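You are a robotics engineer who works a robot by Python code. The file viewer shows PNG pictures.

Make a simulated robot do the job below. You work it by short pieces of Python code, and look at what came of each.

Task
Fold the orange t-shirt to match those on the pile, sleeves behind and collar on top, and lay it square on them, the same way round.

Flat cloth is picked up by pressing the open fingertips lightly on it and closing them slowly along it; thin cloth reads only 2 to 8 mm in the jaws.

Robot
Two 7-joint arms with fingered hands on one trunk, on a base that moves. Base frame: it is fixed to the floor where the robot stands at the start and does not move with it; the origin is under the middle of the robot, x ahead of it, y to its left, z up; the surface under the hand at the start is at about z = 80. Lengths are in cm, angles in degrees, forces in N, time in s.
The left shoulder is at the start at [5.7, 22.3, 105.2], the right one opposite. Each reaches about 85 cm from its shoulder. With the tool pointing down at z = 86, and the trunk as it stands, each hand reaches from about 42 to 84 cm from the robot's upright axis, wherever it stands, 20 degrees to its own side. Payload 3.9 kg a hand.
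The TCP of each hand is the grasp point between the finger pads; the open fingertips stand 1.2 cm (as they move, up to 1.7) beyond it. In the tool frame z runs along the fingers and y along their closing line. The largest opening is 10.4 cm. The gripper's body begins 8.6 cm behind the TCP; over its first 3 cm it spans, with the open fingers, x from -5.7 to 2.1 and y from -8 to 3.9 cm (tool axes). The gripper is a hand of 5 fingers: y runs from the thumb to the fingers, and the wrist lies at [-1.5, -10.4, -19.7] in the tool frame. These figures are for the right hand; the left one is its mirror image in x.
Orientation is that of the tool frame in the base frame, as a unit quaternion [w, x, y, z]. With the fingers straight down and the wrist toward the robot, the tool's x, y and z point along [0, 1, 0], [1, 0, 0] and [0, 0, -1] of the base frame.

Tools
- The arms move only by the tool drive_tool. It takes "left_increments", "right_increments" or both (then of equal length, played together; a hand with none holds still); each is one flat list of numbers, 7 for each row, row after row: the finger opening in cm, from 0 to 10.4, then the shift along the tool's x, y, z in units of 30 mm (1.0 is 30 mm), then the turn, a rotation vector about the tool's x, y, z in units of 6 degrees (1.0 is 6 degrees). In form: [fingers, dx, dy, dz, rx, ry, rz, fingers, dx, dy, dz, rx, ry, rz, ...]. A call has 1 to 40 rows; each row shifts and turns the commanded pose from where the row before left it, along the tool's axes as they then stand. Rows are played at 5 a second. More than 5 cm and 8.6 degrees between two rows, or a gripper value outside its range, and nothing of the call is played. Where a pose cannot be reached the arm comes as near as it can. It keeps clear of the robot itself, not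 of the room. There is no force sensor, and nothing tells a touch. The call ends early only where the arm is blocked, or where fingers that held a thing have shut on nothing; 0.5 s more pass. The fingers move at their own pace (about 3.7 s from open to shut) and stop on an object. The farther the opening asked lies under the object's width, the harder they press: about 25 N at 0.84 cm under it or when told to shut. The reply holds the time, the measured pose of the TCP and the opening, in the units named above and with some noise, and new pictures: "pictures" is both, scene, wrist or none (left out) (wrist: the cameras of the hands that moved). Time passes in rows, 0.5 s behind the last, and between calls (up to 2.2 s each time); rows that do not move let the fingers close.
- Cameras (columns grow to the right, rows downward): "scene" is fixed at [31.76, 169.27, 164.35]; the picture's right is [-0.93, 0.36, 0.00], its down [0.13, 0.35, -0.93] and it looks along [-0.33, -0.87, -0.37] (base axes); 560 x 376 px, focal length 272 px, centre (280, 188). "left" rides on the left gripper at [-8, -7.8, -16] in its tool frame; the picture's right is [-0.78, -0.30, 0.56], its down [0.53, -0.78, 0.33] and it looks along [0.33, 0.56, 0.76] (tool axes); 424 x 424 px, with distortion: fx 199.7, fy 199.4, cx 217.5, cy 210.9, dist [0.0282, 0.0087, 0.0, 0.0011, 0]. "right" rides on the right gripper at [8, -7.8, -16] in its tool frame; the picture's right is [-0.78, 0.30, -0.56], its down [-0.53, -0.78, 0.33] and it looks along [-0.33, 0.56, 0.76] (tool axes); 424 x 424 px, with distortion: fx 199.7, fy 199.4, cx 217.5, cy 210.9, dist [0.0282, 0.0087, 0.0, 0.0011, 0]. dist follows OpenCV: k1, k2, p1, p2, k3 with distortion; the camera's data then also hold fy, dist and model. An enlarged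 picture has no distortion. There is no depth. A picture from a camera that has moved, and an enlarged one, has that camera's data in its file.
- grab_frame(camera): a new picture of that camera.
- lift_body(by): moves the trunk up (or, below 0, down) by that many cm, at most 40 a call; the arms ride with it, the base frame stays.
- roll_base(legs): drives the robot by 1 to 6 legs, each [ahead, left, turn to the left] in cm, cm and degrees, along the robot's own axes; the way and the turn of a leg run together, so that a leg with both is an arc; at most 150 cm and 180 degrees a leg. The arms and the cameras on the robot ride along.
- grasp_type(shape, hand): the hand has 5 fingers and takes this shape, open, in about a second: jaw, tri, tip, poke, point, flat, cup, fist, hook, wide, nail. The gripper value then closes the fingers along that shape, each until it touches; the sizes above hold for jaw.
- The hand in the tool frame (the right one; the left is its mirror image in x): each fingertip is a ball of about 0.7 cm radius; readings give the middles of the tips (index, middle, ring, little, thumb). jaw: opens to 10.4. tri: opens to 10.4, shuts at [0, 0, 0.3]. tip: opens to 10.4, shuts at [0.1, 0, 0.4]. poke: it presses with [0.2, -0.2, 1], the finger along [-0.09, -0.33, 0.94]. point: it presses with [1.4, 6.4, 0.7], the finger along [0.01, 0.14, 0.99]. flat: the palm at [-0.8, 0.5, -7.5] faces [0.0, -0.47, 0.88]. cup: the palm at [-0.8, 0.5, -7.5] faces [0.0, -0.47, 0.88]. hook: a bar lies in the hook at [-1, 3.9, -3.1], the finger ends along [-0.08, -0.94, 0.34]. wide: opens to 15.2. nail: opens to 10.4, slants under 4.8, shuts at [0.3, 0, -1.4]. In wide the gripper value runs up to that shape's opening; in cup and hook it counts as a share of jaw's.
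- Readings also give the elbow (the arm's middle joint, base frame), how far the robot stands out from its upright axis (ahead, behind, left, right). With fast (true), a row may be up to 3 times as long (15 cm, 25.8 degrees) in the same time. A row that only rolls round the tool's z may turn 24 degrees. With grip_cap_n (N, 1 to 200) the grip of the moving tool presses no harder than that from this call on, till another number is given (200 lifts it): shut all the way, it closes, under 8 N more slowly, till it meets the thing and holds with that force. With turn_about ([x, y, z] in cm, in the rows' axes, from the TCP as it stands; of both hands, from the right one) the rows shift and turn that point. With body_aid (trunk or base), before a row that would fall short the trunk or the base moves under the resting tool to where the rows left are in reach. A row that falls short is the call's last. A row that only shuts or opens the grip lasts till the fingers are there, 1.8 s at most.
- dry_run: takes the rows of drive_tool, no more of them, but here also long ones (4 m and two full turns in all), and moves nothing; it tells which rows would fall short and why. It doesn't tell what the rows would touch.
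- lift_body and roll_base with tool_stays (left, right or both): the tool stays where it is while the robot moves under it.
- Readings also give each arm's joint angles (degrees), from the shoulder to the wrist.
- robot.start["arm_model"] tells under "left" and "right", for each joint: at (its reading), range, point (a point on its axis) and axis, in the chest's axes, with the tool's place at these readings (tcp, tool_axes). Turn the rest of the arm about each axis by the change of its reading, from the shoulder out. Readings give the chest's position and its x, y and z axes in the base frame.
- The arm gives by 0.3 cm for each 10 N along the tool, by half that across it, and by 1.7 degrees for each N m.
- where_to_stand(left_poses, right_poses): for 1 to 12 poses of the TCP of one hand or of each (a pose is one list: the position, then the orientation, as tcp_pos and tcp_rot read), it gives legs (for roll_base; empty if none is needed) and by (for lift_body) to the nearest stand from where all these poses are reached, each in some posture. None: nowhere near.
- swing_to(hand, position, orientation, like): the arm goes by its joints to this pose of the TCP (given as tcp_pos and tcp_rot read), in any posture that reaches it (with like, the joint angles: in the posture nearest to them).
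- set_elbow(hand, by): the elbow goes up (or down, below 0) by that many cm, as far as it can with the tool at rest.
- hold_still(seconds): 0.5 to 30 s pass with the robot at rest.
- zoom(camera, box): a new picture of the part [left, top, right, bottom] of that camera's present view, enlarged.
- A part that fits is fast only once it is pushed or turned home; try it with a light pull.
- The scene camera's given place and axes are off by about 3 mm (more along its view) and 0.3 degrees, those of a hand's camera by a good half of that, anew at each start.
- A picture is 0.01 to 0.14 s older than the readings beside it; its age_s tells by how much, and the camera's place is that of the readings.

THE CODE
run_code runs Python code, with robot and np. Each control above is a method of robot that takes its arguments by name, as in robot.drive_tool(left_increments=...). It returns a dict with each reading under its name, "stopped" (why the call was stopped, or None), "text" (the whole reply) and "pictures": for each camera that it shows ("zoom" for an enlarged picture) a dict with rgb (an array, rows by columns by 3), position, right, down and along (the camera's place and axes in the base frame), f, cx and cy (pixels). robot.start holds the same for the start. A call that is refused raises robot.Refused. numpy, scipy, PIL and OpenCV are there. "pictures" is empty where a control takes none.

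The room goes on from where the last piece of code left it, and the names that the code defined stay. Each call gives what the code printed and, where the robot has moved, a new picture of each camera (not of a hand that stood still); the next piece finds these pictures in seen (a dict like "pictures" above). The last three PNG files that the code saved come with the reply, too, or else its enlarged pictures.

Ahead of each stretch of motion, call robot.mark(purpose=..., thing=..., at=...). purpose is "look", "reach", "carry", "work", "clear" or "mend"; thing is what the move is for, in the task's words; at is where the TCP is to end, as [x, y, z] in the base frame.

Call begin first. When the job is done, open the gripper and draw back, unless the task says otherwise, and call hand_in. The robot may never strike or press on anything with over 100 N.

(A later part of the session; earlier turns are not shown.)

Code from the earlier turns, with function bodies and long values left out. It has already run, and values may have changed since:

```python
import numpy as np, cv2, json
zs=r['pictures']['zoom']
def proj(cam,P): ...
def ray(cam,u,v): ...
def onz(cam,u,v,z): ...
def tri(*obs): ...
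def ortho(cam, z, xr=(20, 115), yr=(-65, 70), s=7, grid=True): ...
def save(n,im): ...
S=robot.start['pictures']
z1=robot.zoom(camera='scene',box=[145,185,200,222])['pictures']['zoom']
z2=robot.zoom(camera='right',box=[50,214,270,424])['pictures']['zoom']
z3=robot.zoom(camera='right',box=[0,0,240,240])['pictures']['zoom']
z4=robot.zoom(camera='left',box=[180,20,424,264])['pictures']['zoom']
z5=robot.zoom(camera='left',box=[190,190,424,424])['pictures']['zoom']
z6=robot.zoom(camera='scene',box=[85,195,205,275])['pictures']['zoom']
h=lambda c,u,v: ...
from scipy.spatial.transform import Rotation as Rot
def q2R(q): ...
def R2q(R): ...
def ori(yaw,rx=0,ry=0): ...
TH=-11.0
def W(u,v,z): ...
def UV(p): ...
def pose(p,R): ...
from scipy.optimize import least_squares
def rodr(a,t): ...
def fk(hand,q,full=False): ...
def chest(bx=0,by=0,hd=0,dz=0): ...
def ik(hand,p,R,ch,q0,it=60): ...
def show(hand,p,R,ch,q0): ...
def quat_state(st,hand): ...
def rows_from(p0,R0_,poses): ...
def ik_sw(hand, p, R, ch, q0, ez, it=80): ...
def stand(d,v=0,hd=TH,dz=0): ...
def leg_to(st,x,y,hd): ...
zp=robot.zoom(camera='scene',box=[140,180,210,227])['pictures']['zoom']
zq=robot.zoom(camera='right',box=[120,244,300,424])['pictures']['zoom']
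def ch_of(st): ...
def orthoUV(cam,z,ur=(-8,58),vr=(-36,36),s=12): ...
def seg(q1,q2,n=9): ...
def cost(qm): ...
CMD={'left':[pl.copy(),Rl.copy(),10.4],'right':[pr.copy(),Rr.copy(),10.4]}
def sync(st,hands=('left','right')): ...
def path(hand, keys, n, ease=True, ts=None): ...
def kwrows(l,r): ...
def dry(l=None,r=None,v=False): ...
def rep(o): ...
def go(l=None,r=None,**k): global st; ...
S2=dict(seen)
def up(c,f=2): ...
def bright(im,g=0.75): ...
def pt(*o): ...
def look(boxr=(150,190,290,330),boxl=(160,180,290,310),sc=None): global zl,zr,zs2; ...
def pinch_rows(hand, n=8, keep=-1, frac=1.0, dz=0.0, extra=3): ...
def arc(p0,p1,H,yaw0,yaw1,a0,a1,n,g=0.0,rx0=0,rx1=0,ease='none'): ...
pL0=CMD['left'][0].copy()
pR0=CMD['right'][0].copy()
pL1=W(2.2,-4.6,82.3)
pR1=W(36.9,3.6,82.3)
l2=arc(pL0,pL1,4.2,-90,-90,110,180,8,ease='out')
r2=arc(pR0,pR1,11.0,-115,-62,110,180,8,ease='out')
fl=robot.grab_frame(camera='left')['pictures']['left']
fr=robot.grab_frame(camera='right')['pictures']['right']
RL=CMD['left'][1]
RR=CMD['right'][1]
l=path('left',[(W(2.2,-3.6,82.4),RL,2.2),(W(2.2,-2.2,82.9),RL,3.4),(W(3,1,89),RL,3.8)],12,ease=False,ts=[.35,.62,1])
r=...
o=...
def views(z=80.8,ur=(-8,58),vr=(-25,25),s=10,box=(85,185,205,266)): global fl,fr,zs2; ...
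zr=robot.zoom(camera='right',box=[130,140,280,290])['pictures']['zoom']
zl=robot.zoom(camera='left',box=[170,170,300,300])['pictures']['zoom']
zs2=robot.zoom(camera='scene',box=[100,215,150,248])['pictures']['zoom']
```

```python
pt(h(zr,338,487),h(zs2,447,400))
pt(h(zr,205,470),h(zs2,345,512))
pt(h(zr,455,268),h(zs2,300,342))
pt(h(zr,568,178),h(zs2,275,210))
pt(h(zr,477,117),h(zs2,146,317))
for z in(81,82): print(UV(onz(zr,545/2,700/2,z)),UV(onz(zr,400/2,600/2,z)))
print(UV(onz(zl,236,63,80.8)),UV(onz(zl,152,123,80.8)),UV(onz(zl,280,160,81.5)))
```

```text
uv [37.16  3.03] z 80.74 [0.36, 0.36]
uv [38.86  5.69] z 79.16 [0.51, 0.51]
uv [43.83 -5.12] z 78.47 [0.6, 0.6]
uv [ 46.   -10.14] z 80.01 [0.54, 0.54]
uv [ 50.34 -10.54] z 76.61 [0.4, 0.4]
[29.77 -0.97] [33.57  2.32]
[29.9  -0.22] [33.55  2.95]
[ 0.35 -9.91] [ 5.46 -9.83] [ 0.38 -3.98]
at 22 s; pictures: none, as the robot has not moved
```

```python
# cameras of earlier zooms that were overwritten are rebuilt from the stored full views
def rebuild(base,f,cx,cy):
    c={k:base[k] for k in('position','right','down','along')};c.update(f=f,cx=cx,cy=cy);return c
# zoom geometry for the same box is the same, so take f,cx,cy from fresh zooms
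t1=robot.zoom(camera='right',box=[150,190,290,330])['pictures']['zoom'];t2=robot.zoom(camera='left',box=[160,180,290,310])['pictures']['zoom']
t3=robot.zoom(camera='scene',box=[120,195,165,225])['pictures']['zoom']
zr_h=rebuild(S2['right'],t1['f'],t1['cx'],t1['cy']);zl_h=rebuild(S2['left'],t2['f'],t2['cx'],t2['cy'])
obs={
'tabNL':[('left',z5,68,603),('scene',z6,920,601)],
'tabFL':[('left',z4,24,404),('scene',zs,112,664)],
'hemL':[('left',z5,331,497),('scene',z6,904,446)],
'colL':[('left',z4,309,262),('right',z3,494,307),('scene',z6,79,425)],
'colR':[('left',z4,466,156),('right',z3,621,436),('scene',z6,158,329)],
'cufLt':[('left',z4,90,530),('scene',z6,135,620)],
'cufLb':[('left',z4,180,602),('scene',z6,380,535)],
'pitL':[('left',z4,223,565),('scene',z6,376,503)],
'cufRt':[('right',z3,767,762),('scene',z6,468,159),('right',zr_h,247,226),('right',z2,645,47)],
'cufRb':[('right',z3,618,806),('scene',z6,585,184),('right',z2,487,94),('right',zq,353,66)],
'pitR':[('right',z3,585,748),('scene',z6,553,211),('right',zr_h,638,759),('right',zq,300,2)],
'seamR':[('right',z3,686,567),('left',z4,670,82),('scene',z6,292,251)],
'seamL':[('right',z3,318,203),('left',z4,211,376),('scene',z6,88,502)],
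'T':[('right',z2,424,279),('scene',z1,380,397)],
'hemR':[('left',zl_h,532,346),('right',S['right'],29,763)],
}
names=list(obs);cams=['scene','left','right']
def adj(c,x):
    B=np.array([c['right'],c['down'],c['along']],float).T
    d=dict(c);Bn=B@Rot.from_rotvec(np.radians(x[:3])).as_matrix()
    d['position']=np.array(c['position'])+B@x[3:6];d['right'],d['down'],d['along']=Bn.T;return d
known=[]
Rr_=ori(TH-115);pr_=W(36.65,-24.67,81.24)
for tip,px in(([0.62,2.7,0.36],(433,411)),([-1.08,2.74,0.41],(482,417)),([-2.7,2.83,-0.05],(535,411))): known.append(('scene',t3,pr_+Rr_@np.array(tip),px))
def res(x):
    r=[];X=dict(zip(cams,x[:18].reshape(3,6)));P=x[18:].reshape(-1,3)
    for n,p in zip(names,P):
        for cn,c,u,v in obs[n]:
            sc=2.0 if cn!='scene' else 1.5
            r+=list((proj(adj(c,X[cn]),p)-np.array([u,v])/2)/sc)
        if n not in('T','tabNL','tabFL'): r.append((p[2]-80.3)/0.25)
        if n.startswith('tab'): r.append((p[2]-80.0)/0.2)
    for cn,c,p,px in known: r+=list((proj(adj(c,X[cn]),p)-np.array(px)/2)/3)
    r+=list(X['scene']/[.3,.3,.3,.3,.3,.6])+list(X['left']/.2)+list(X['right']/.2)
    return np.array(r)
P0=np.array([tri(*[(c,u/2,v/2) for _,c,u,v in obs[n]])[0] for n in names])
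s=least_squares(res,np.r_[np.zeros(18),P0.ravel()])
CAL=dict(zip(cams,s.x[:18].reshape(3,6)));print(CAL,np.abs(s.fun).max(),np.sqrt(np.mean(s.fun**2)))
for n,p in zip(names,s.x[18:].reshape(-1,3)):print(n,UV(p),round(p[2],2))
zrc,zsc=adj(zr,CAL['right']),adj(zs2,CAL['scene'])
pt(h(zrc,338,487),h(zsc,447,400));pt(h(zrc,205,470),h(zsc,345,512));pt(h(zrc,455,268),h(zsc,300,342));pt(h(zrc,568,178),h(zsc,275,210));pt(h(zrc,477,117),h(zsc,146,317))
save('a.png',np.zeros((8,8,3),np.uint8))
```

```text
{'scene': array([ 0.31,  0.11,  0.2 ,  0.18, -0.08, -0.05]), 'left': array([ 0.  ,  0.09,  0.18,  0.09, -0.04,  0.12]), 'right': array([ 0.12,  0.01,  0.07,  0.05, -0.13, -0.05])} 1.032016620951706 0.3266490391863935
tabNL [-3.06 33.45] 80.0
tabFL [56.81 33.72] 80.0
hemL [-0.03 17.93] 80.36
colL [50.23  5.81] 80.2
colR [50.22 -5.66] 80.28
cufLt [38.14 28.19] 80.39
cufLb [27.94 21.92] 80.3
pitL [29.29 18.33] 80.23
cufRt [ 37.82 -28.23] 80.36
cufRb [ 28.07 -22.07] 80.38
pitR [ 29.42 -18.53] 80.27
seamR [ 45.5  -15.41] 80.33
seamL [45.67 15.4 ] 80.29
T [ 17.26 -23.82] 86.12
hemR [  0.21 -18.27] 80.24
uv [36.68  3.51] z 82.22 [0.15, 0.15]
uv [38.33  6.11] z 80.72 [0.06, 0.06]
uv [42.85 -3.75] z 80.55 [0.13, 0.13]
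uv [44.6  -7.87] z 82.51 [0.06, 0.06]
uv [48.61 -8.06] z 79.44 [0.05, 0.05]
at 22 s; pictures: a.png
```

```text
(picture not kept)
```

```python
C=lambda c,n:adj(c,CAL[n])
zpl=robot.zoom(camera='left',box=[105,70,225,190])['pictures']['zoom']
save('a.png',up(zpl))
ims=[]
for z in(85.0,86.0):
    ims.append(np.hstack([orthoUV(c,z,ur=(-4,24),vr=(-50,-18),s=11) for c in(C(S['right'],'right'),C(zq,'right'),C(zpl,'left'),C(zp,'scene'))]))
save('b.png',np.vstack(ims))
```

```text
at 22 s; pictures: a.png, b.png
```

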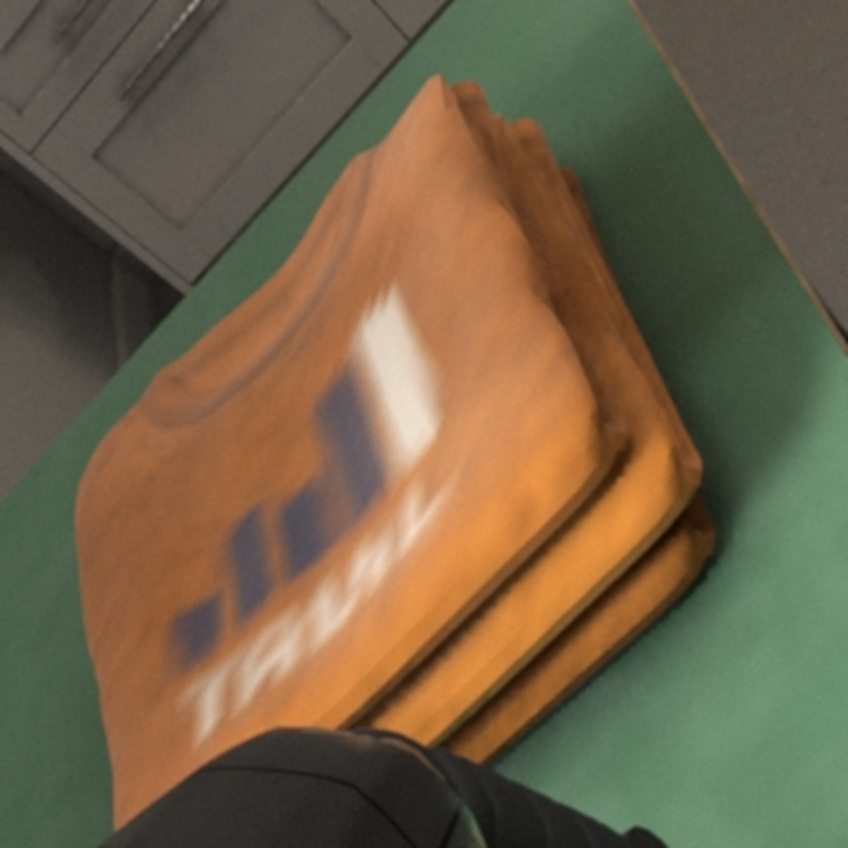

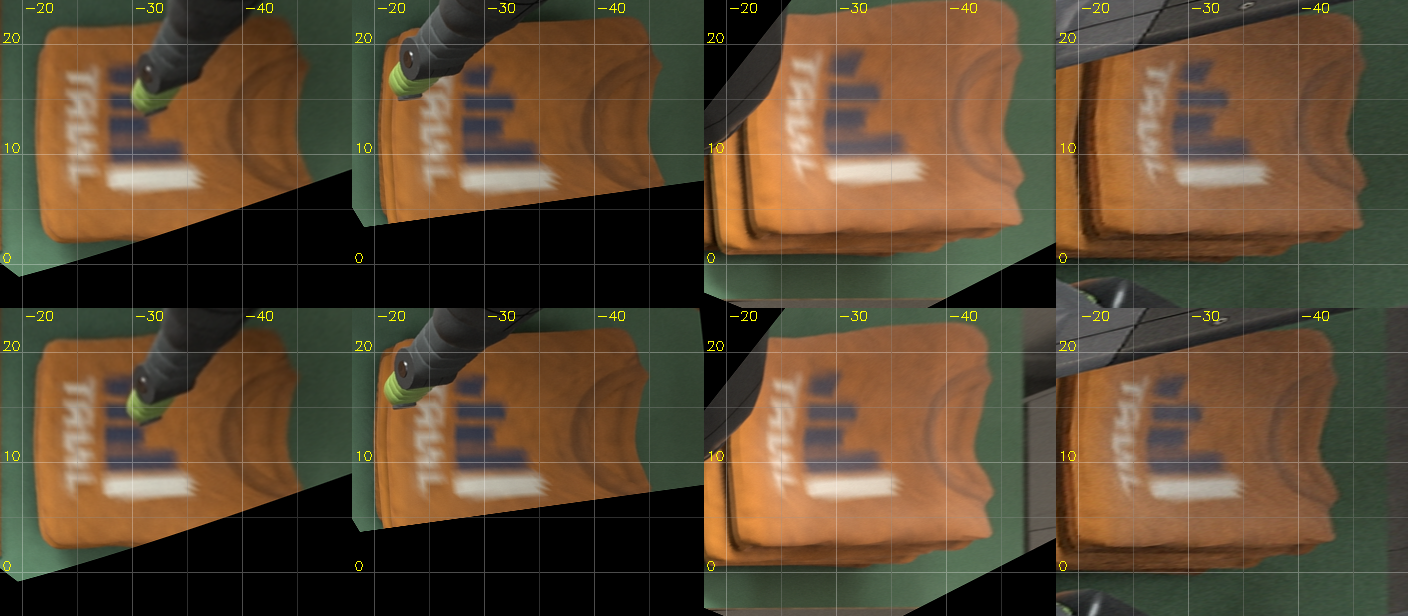

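```python
robot.mark(purpose='work',thing='smooth the folded right sleeve and hem corner of the orange t-shirt',at=[float(a) for a in W(31,9.5,82)])
RR=ori(TH-55)
l=path('left',[(W(2.2,-4.3,85),RL,3.8),(W(1.9,-4.2,82.0),RL,3.8),(W(1.9,-1,81.9),RL,3.8),(W(1.9,2.2,81.9),RL,3.8),(W(6,4.5,88),ori(TH-85),3.8)],20,ease=False,ts=[.2,.36,.58,.78,1])
r=path('right',[(W(34.6,1.5,85),RR,3.8),(W(34.4,1.6,82.0),RR,3.8),(W(32.7,5.4,81.9),RR,3.8),(W(31,9.3,81.9),RR,3.8),(W(29,8,89),ori(TH-35),3.8)],20,ease=False,ts=[.2,.36,.58,.78,1])
o=dry(l,r)
def views(z=80.6,ur=(-8,58),vr=(-20,25),s=10,box=(85,185,205,266)):
    global fl,fr,zs2
    zs2=C(robot.zoom(camera='scene',box=list(box))['pictures']['zoom'],'scene');save('c.png',up(zs2))
    fl=C(robot.grab_frame(camera='left')['pictures']['left'],'left');fr=C(robot.grab_frame(camera='right')['pictures']['right'],'right')
    save('b.png',np.hstack([bright(orthoUV(c,z,ur=ur,s=s,vr=vr),.85) for c in(fl,fr,zs2)]))
if 'every row' in o['text']:
    o=go(l,r);views()
```

```text
left_increments max step 2.5 cm 1.1 deg
right_increments max step 2.6 cm 4.5 deg
every row is in reach
t 26.7 stopped None chest [10.22, 15.34, 105.78] base [8.59, 15.66, -10.9]
left uv [5.93 4.46] z 88.16 err [-0.08 -0.02  0.16] rot err 0.3 open 3.77 elb [46.2, 52.6, 99.9] q [ 86.  44. -68. 138.  87. -69.   8.]
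    tips [[-0.55, 2.62, 0.41], [1.11, 2.64, 0.35], [2.71, 2.6, 0.04], [4.26, 2.76, -1.18], [-0.01, -2.69, 0.32]]
right uv [28.83  7.85] z 89.16 err [-0.19 -0.12  0.16] rot err 0.3 open 3.77 elb [42.0, -9.1, 110.5] q [ 109.   -4.  -95.   79. -113.  103.  -66.]
    tips [[0.59, 2.51, 0.4], [-1.12, 2.59, 0.39], [-2.76, 2.56, -0.02], [-4.28, 2.9, -1.22], [-0.06, -2.7, 0.34]]
at 27 s; pictures: scene, right, left, c.png, b.png
```

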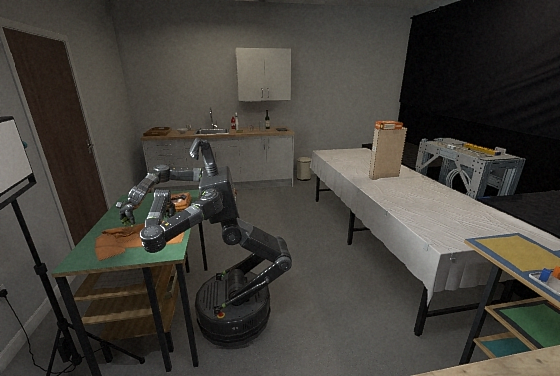

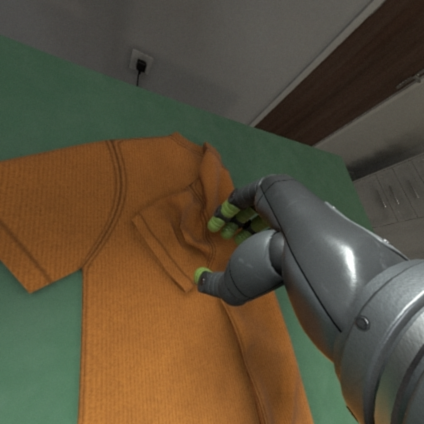

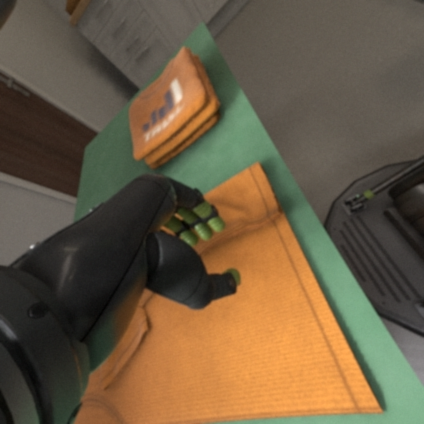

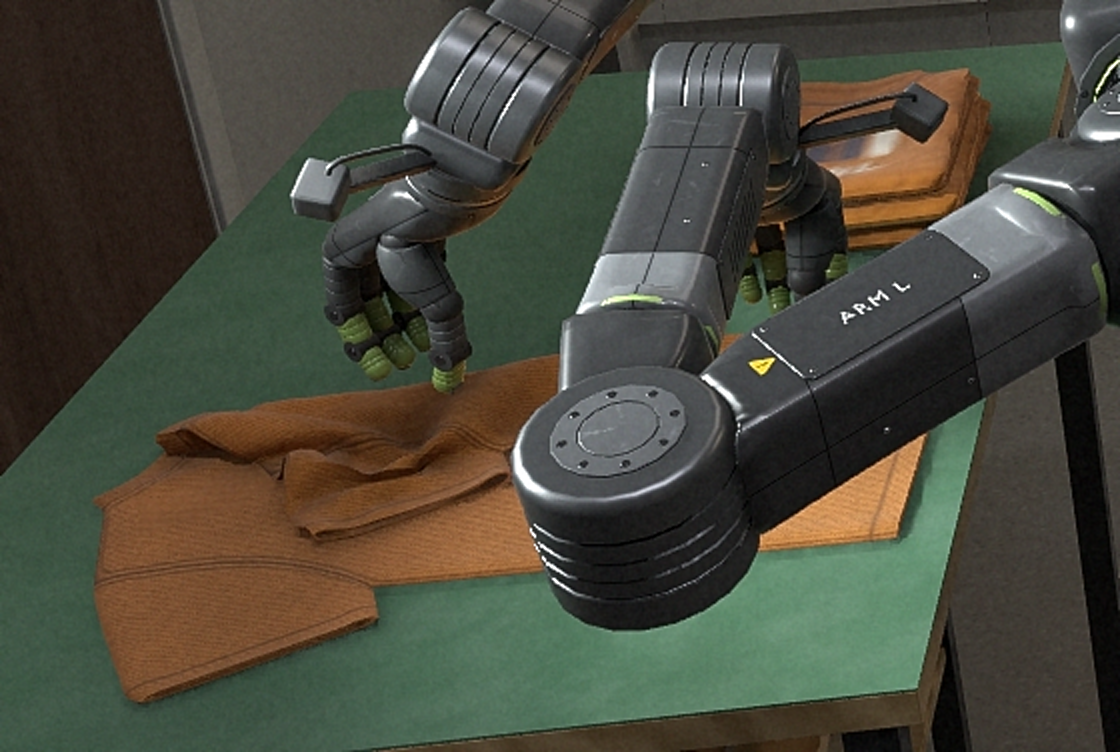

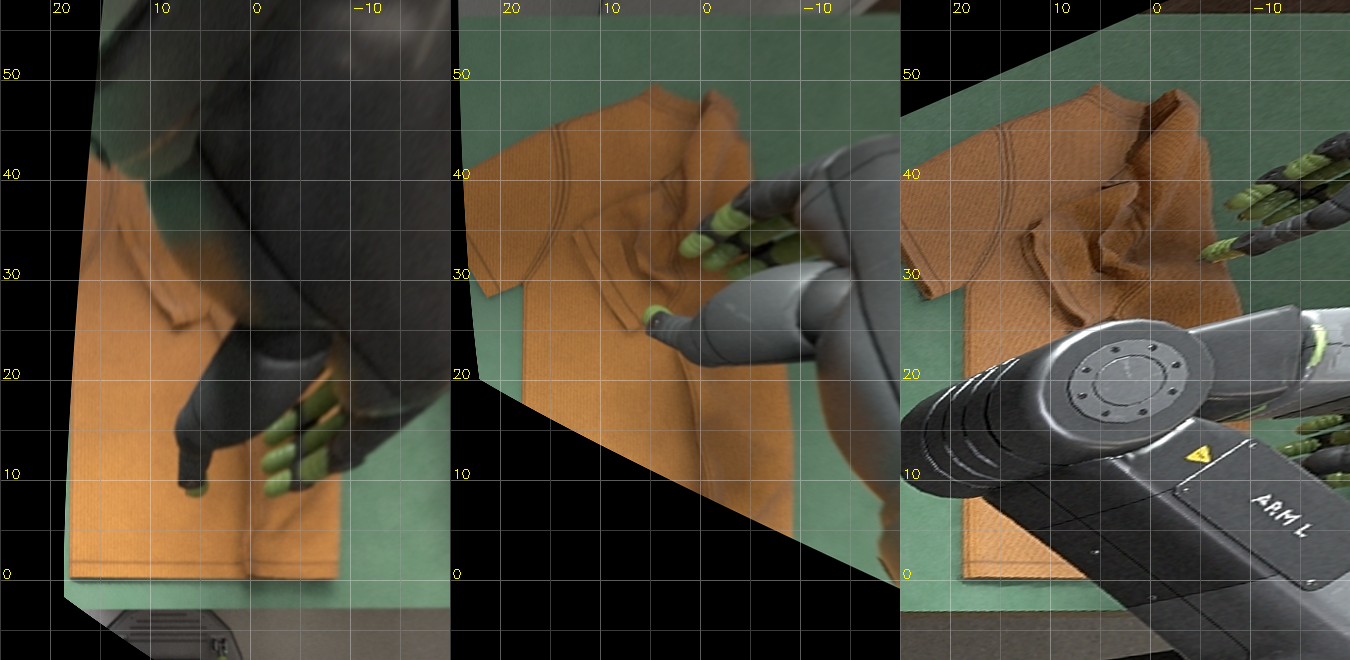

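```python
zr=C(robot.zoom(camera='right',box=[110,120,290,300])['pictures']['zoom'],'right')
zs2=C(robot.zoom(camera='scene',box=[92,215,152,255])['pictures']['zoom'],'scene')
zl=C(robot.zoom(camera='left',box=[60,240,244,424])['pictures']['zoom'],'left')
save('a.png',bright(up(zr)));save('b.png',up(zl));save('c.png',bright(up(zs2)))
```

```text
at 27 s; pictures: a.png, b.png, c.png
```

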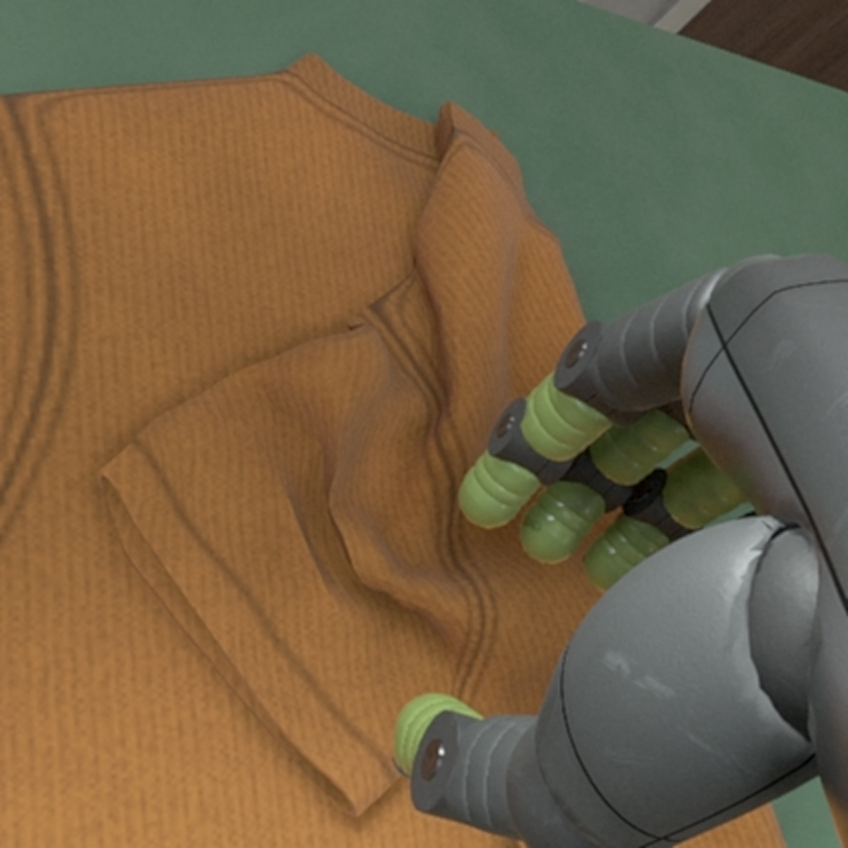

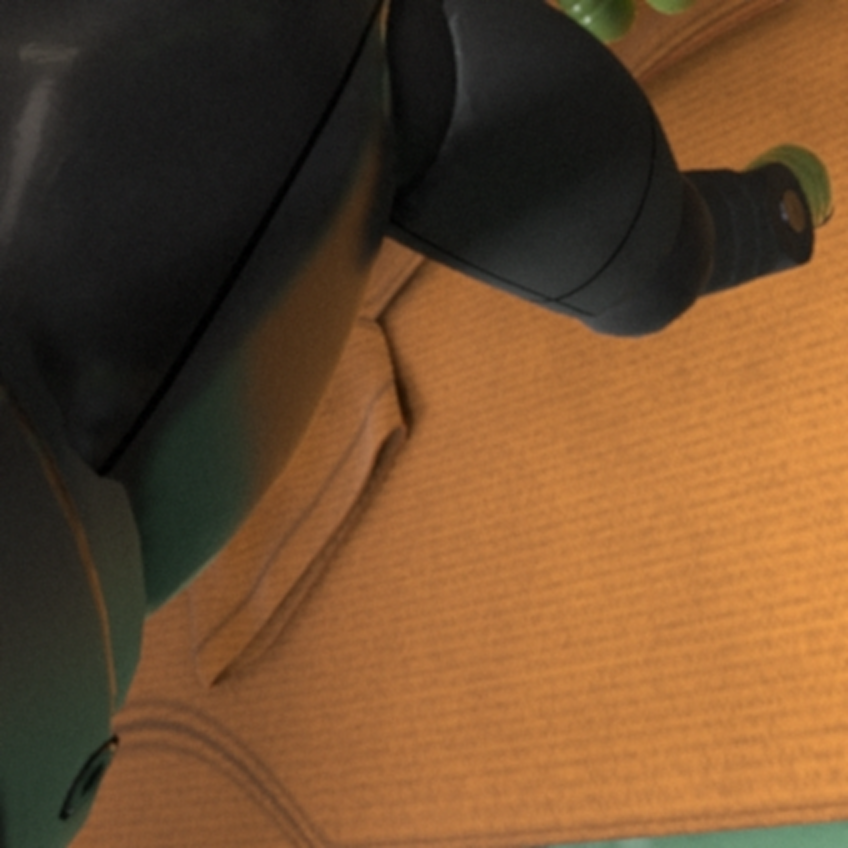

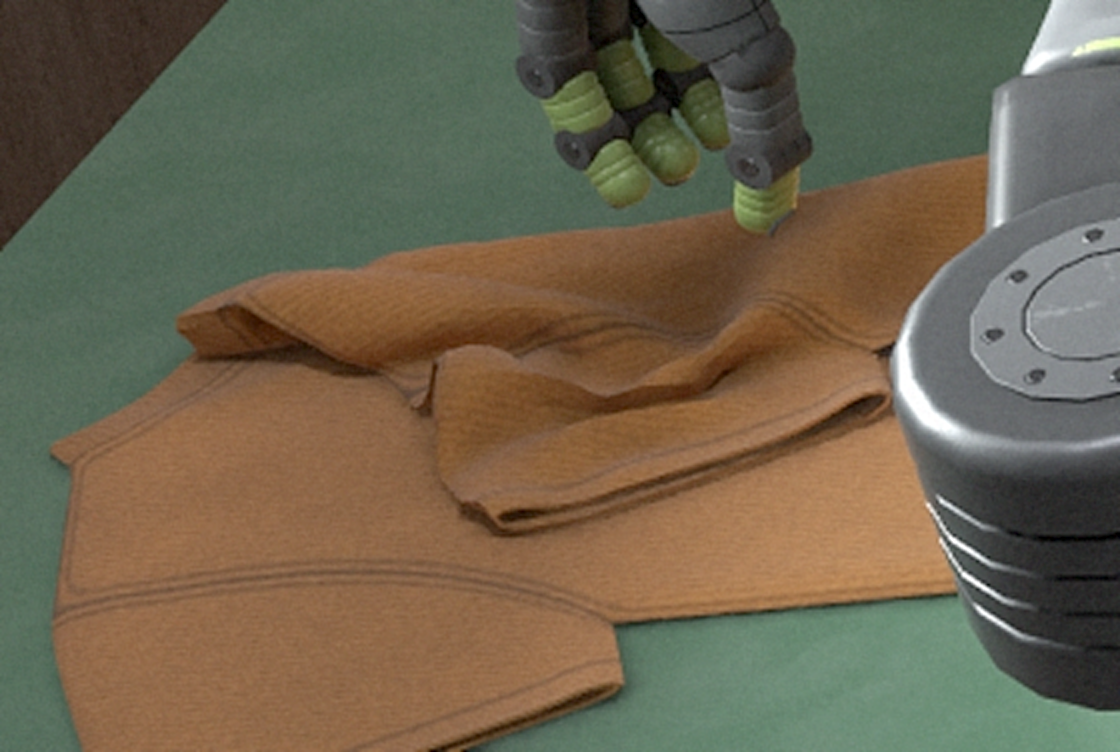

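```python
print(UV(zr['position']),zr['position'][2])
print('kink');pt(h(zr,416,240),h(zs2,355,366))
print('collar fold');pt(h(zr,443,105),h(zs2,180,322))
print('collar tip?');pt(h(zr,462,135),h(zs2,240,303))
print('cuff top');pt(h(zr,103,472),h(zs2,497,525),h(zl,213,685))
print('cuff bot');pt(h(zr,358,815),h(zs2,888,400),h(zl,408,432))
print('seam');pt(h(zr,365,318),h(zs2,432,370))
print('colL');pt(h(zr,310,55),h(zs2,52,450))
save('a.png',np.hstack([bright(orthoUV(c,82.0,ur=(20,54),vr=(-14,16),s=20),.75) for c in(zr,zs2)]))
```

```text
[26.96 18.75] 105.29996307340156
kink
uv [42.42  1.84] z 80.70 [0.16, 0.16]
collar fold
uv [47.57  0.41] z 81.97 [0.0, 0.0]
collar tip?
uv [45.89  0.28] z 82.45 [0.11, 0.11]
cuff top
uv [34.32 13.03] z 81.15 [0.15, 0.16, 0.15]
cuff bot
uv [24.85  7.67] z 81.06 [0.3, 0.07, 0.24]
seam
uv [38.64  5.19] z 82.10 [0.07, 0.07]
colL
uv [50.11  4.35] z 80.02 [0.01, 0.01]
at 27 s; pictures: a.png
```

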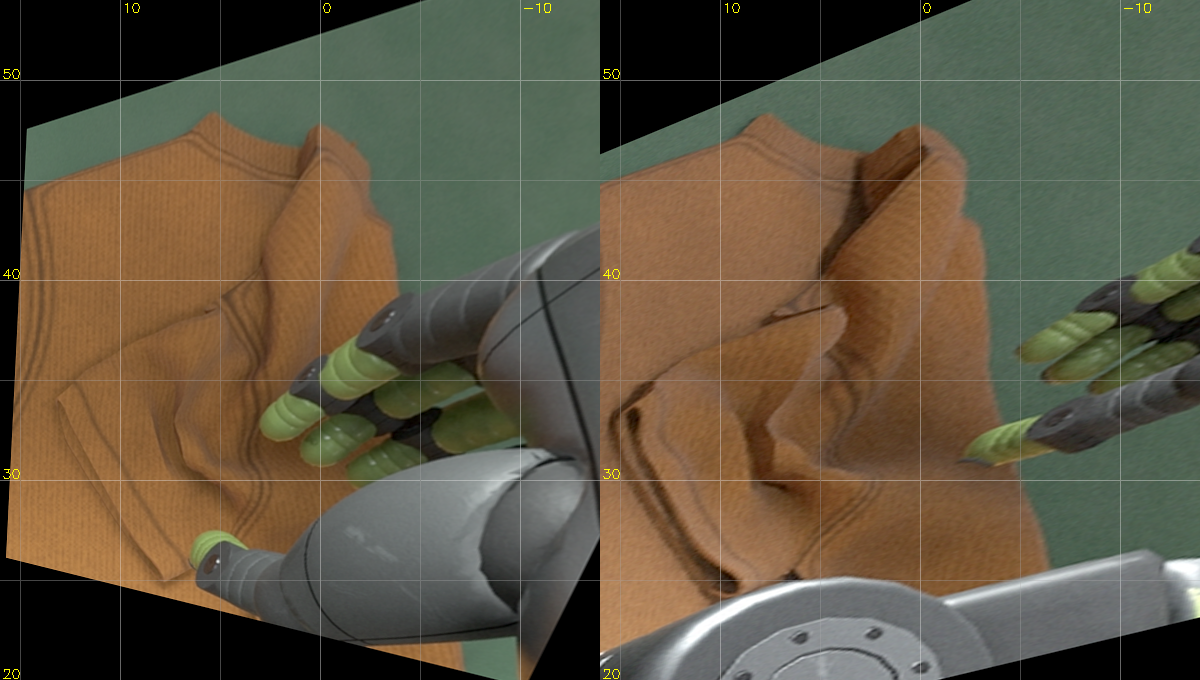

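```python
for y0,y1,ry in((-75,-80,12),(-70,-70,12),(-65,-70,8),(-60,-60,8),(-70,-75,18)):
    for sg in (1,-1):
        R_=ori(TH+y0,0,sg*ry);w=UV(W(41,1,82)+R_@np.array([-1.5,-10.4,-19.7]))
        if w[0]<UV(W(41,1,82)+ori(TH+y0)@np.array([-1.5,-10.4,-19.7]))[0]:break
    print(y0,y1,sg*ry,w)
    dry(r=[(W(41,1,85),R_,4),(W(41,1,82),R_,4),(W(43.5,-4,85),ori(TH+y1,0,sg*ry),0),(W(46,-9.5,82),ori(TH+y1,0,sg*ry),0)])
```

```text
-75 -80 12 [32.93  9.61]
right_increments max step 14.5 cm 41.7 deg
every row is in reach
-70 -70 12 [32.22  8.87]
right_increments max step 14.5 cm 36.9 deg
every row is in reach
-65 -70 8 [32.77  8.64]
right_increments max step 14.5 cm 31.0 deg
every row is in reach
-60 -60 8 [32.14  7.89]
right_increments max step 14.5 cm 26.2 deg
every row is in reach
-70 -75 18 [30.38  8.2 ]
right_increments max step 14.5 cm 39.2 deg
every row is in reach
at 27 s; pictures: scene
```

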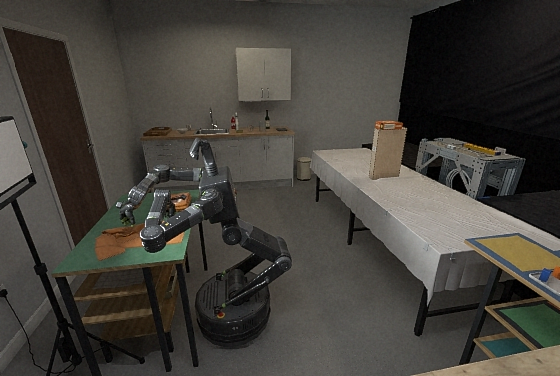

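```python
Ra=ori(TH-63,-3,8)
r=path('right',[(W(38.5,2,86.5),Ra,3.6),(W(40,1.2,81.9),Ra,3.6)],9)
o=dry(r=r+[(W(43,-4,85),ori(TH-75,0,10),0),(W(45.5,-9,82),ori(TH-86,0,13),0)])
if 'every row' in o['text']:
    robot.mark(purpose='mend',thing='right shoulder fold of the orange t-shirt',at=[float(a) for a in W(45.5,-9,82)])
    o=go(r=r)
    zr=C(robot.zoom(camera='right',box=[130,170,290,330])['pictures']['zoom'],'right')
    zs2=C(robot.zoom(camera='scene',box=[92,210,152,250])['pictures']['zoom'],'scene')
    save('a.png',bright(up(zr)));save('c.png',bright(up(zs2)))
```

```text
right_increments max step 6.8 cm 12.5 deg
every row is in reach
t 29.0 stopped None chest [10.22, 15.34, 105.88] base [8.59, 15.66, -10.9]
left uv [5.92 4.44] z 88.15 err [-0.09 -0.04  0.15] rot err 0.2 open 3.77 elb [46.1, 52.6, 100.0] q [ 86.  44. -69. 138.  87. -69.   8.]
    tips [[-0.55, 2.62, 0.41], [1.11, 2.64, 0.35], [2.71, 2.6, 0.04], [4.26, 2.76, -1.18], [-0.01, -2.69, 0.32]]
right uv [39.91  1.06] z 82.01 err [-0.11 -0.12  0.11] rot err 0.2 open 3.7 elb [42.4, -7.2, 104.2] q [  98.   -8.  -97.   51. -125.   99.  -57.]
    tips [[0.59, 2.51, 0.4], [-1.07, 2.54, 0.37], [-2.83, 2.52, -0.02], [-4.36, 2.79, -1.2], [-0.03, -2.59, 0.37]]
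at 29 s; pictures: scene, right, a.png, c.png
```

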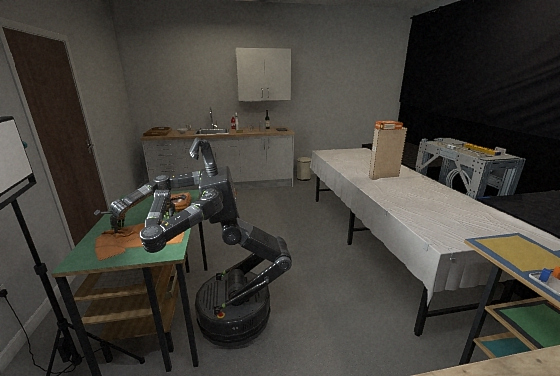

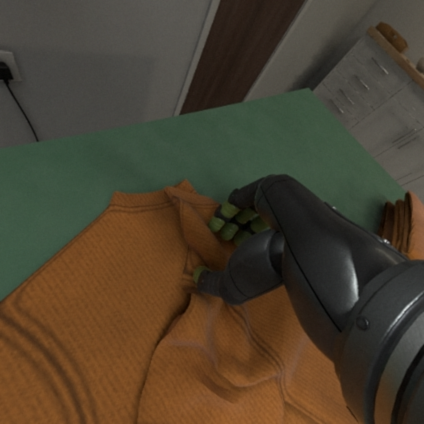

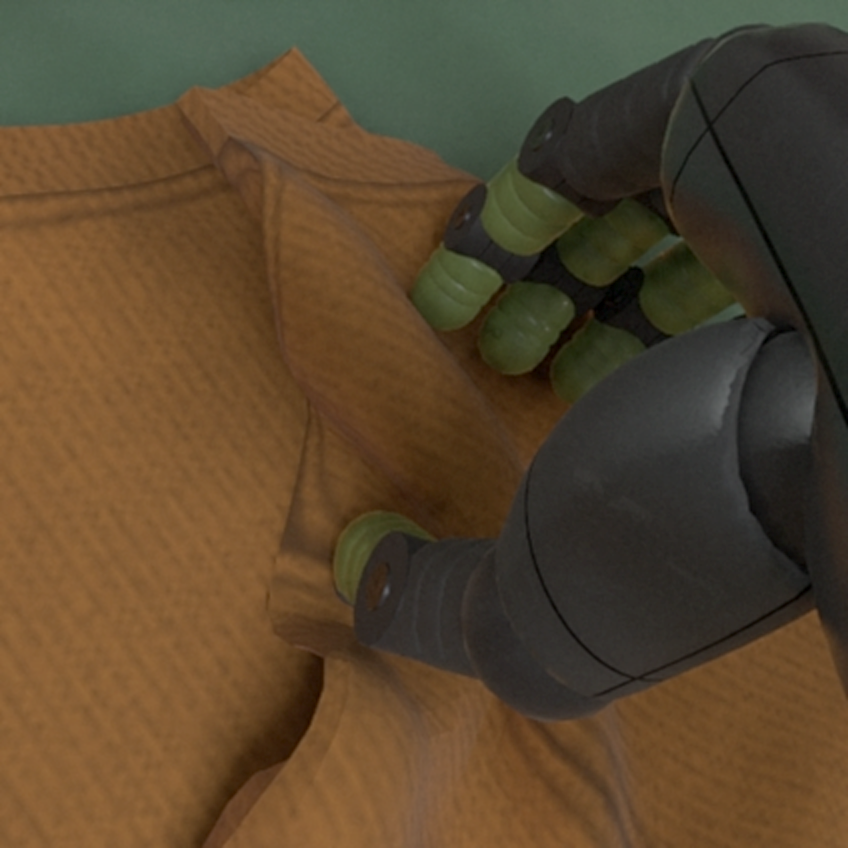

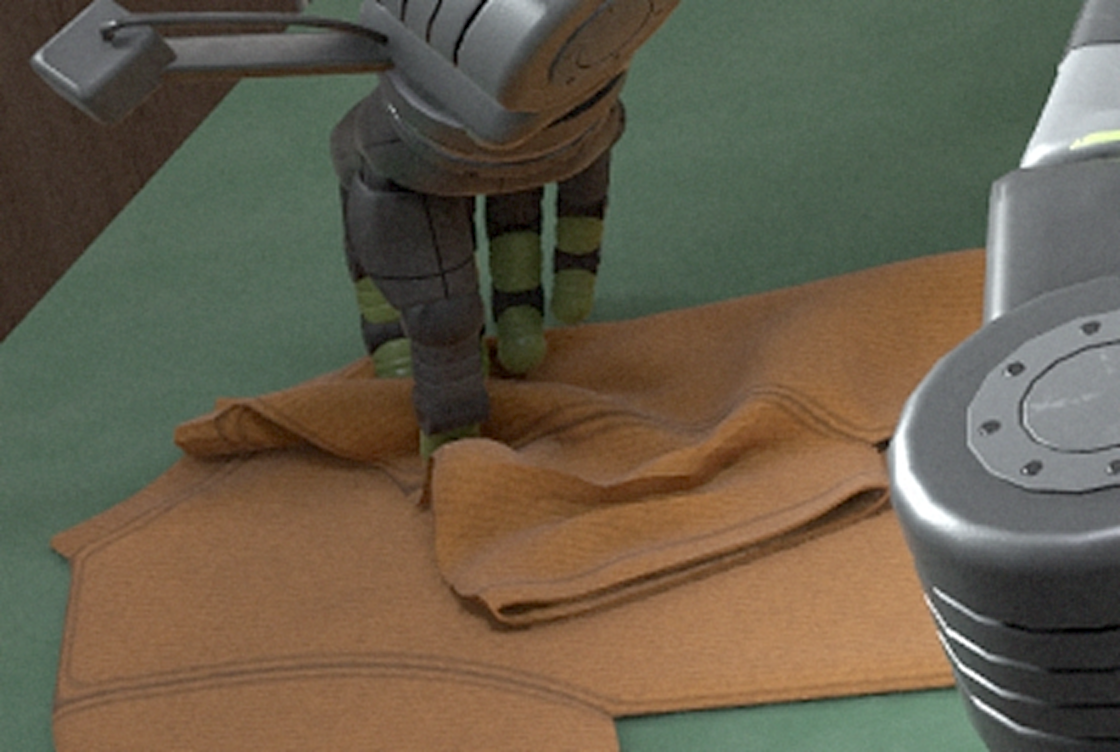

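```python
r=pinch_rows('right',7,keep=0,extra=2)
o=go(r=r,grip_cap_n=14)
r=path('right',[(W(41,-1,84.3),ori(TH-67,-2,9),0),(W(43.3,-5,84.5),ori(TH-76,0,11),0)],7)
o=go(r=r)
def look2(box=(130,170,290,330),sbox=(92,210,152,250)):
    global zr,zs2
    zr=C(robot.zoom(camera='right',box=list(box))['pictures']['zoom'],'right')
    zs2=C(robot.zoom(camera='scene',box=list(sbox))['pictures']['zoom'],'scene')
    save('a.png',bright(up(zr)));save('c.png',bright(up(zs2)))
look2()
```

```text
t 31.3 stopped None chest [10.22, 15.34, 105.88] base [8.59, 15.66, -10.9]
left uv [5.91 4.44] z 88.15 err [-0.1  -0.04  0.15] rot err 0.2 open 3.77 elb [46.1, 52.6, 100.0] q [ 86.  44. -69. 138.  87. -69.   8.]
    tips [[-0.55, 2.62, 0.41], [1.11, 2.64, 0.35], [2.71, 2.6, 0.04], [4.26, 2.76, -1.18], [-0.01, -2.69, 0.32]]
right uv [39.9   1.04] z 82.04 err [-0.12 -0.14  0.14] rot err 0.2 open 1.15 elb [42.4, -7.3, 104.2] q [  98.   -8.  -97.   51. -125.   99.  -57.]
    tips [[0.63, 1.16, 0.34], [-1.1, 1.15, 0.29], [-2.92, 0.87, 0.13], [-4.19, 1.0, -1.16], [0.16, -0.33, 0.03]]
t 33.1 stopped None chest [10.22, 15.32, 105.88] base [8.59, 15.66, -10.9]
left uv [5.91 4.44] z 88.15 err [-0.1  -0.04  0.15] rot err 0.2 open 3.77 elb [46.1, 52.6, 100.0] q [ 86.  44. -69. 138.  87. -68.   8.]
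    tips [[-0.55, 2.62, 0.41], [1.11, 2.64, 0.35], [2.71, 2.6, 0.04], [4.26, 2.76, -1.18], [-0.01, -2.69, 0.32]]
right uv [43.25 -5.11] z 84.66 err [-0.07 -0.1   0.16] rot err 0.2 open 1.11 elb [42.3, -9.2, 105.4] q [ 100.   -4.  -95.   44. -122.   99.  -55.]
    tips [[0.63, 1.16, 0.34], [-1.1, 1.15, 0.29], [-2.92, 0.87, 0.13], [-4.19, 1.0, -1.16], [0.16, -0.33, 0.03]]
at 33 s; pictures: scene, right, a.png, c.png
```

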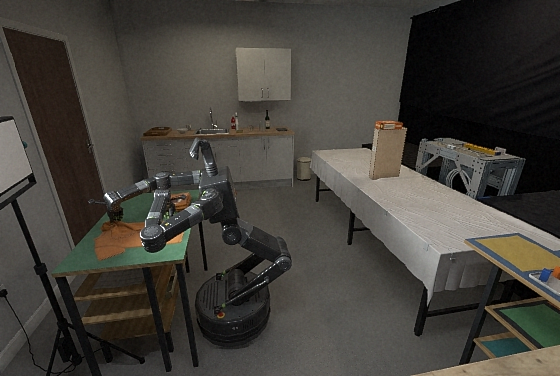

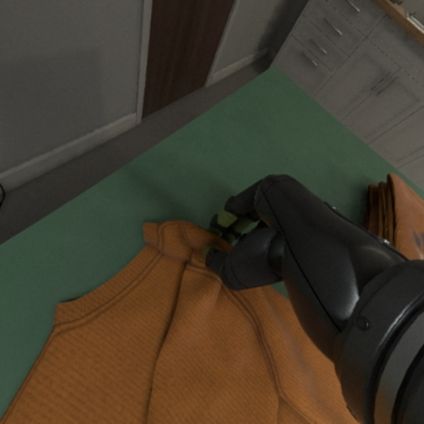

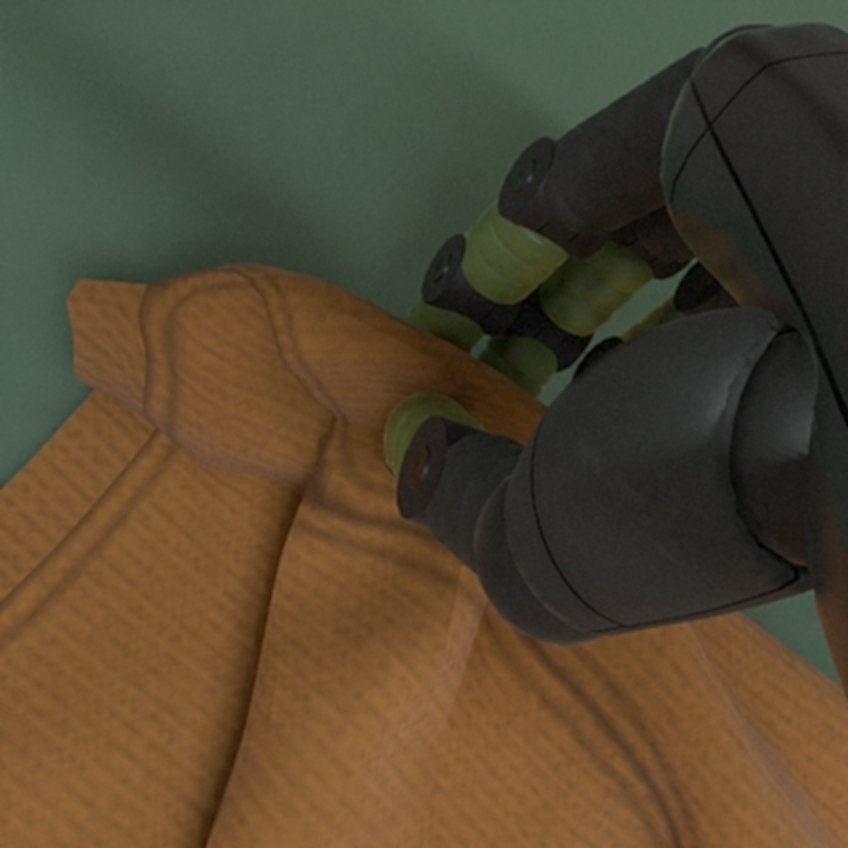

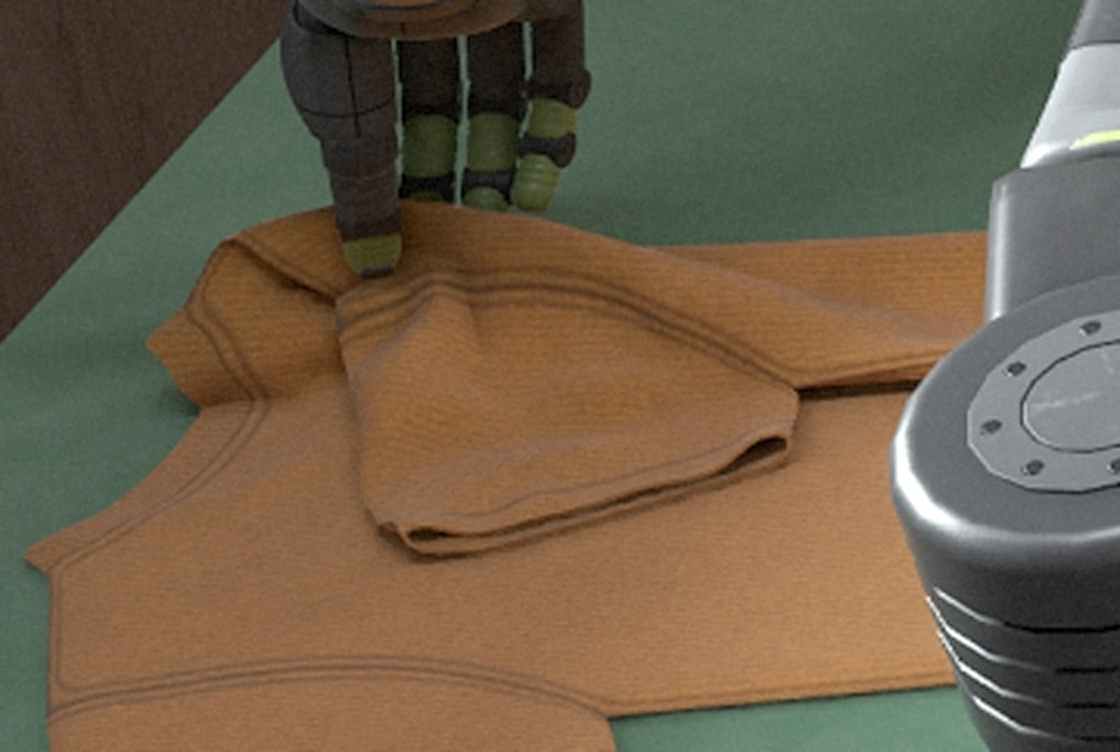

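```python
r=path('right',[(W(44,-8,83.6),ori(TH-82,0,12),0),(W(44.2,-9.6,82.3),ori(TH-86,0,12),0)],6)
o=go(r=r)
look2(box=(60,170,290,400))
save('b.png',np.hstack([bright(orthoUV(c,80.5,ur=(15,56),vr=(-16,22),s=16),.75) for c in(C(robot.grab_frame(camera='right')['pictures']['right'],'right'),zs2)]))
```

```text
t 34.8 stopped None chest [10.23, 15.31, 105.88] base [8.59, 15.66, -10.9]
left uv [5.91 4.44] z 88.15 err [-0.1  -0.04  0.15] rot err 0.2 open 3.77 elb [46.1, 52.6, 100.0] q [ 86.  44. -69. 138.  87. -68.   8.]
    tips [[-0.55, 2.62, 0.41], [1.11, 2.64, 0.35], [2.71, 2.6, 0.04], [4.26, 2.76, -1.18], [-0.01, -2.69, 0.32]]
right uv [44.14 -9.68] z 82.48 err [-0.08 -0.06  0.18] rot err 0.5 open 1.11 elb [42.3, -10.0, 104.1] q [  98.   -3.  -96.   38. -123.   99.  -51.]
    tips [[0.63, 1.16, 0.34], [-1.1, 1.15, 0.29], [-2.92, 0.87, 0.13], [-4.19, 1.0, -1.16], [0.16, -0.33, 0.03]]
at 35 s; pictures: scene, right, a.png, c.png, b.png
```

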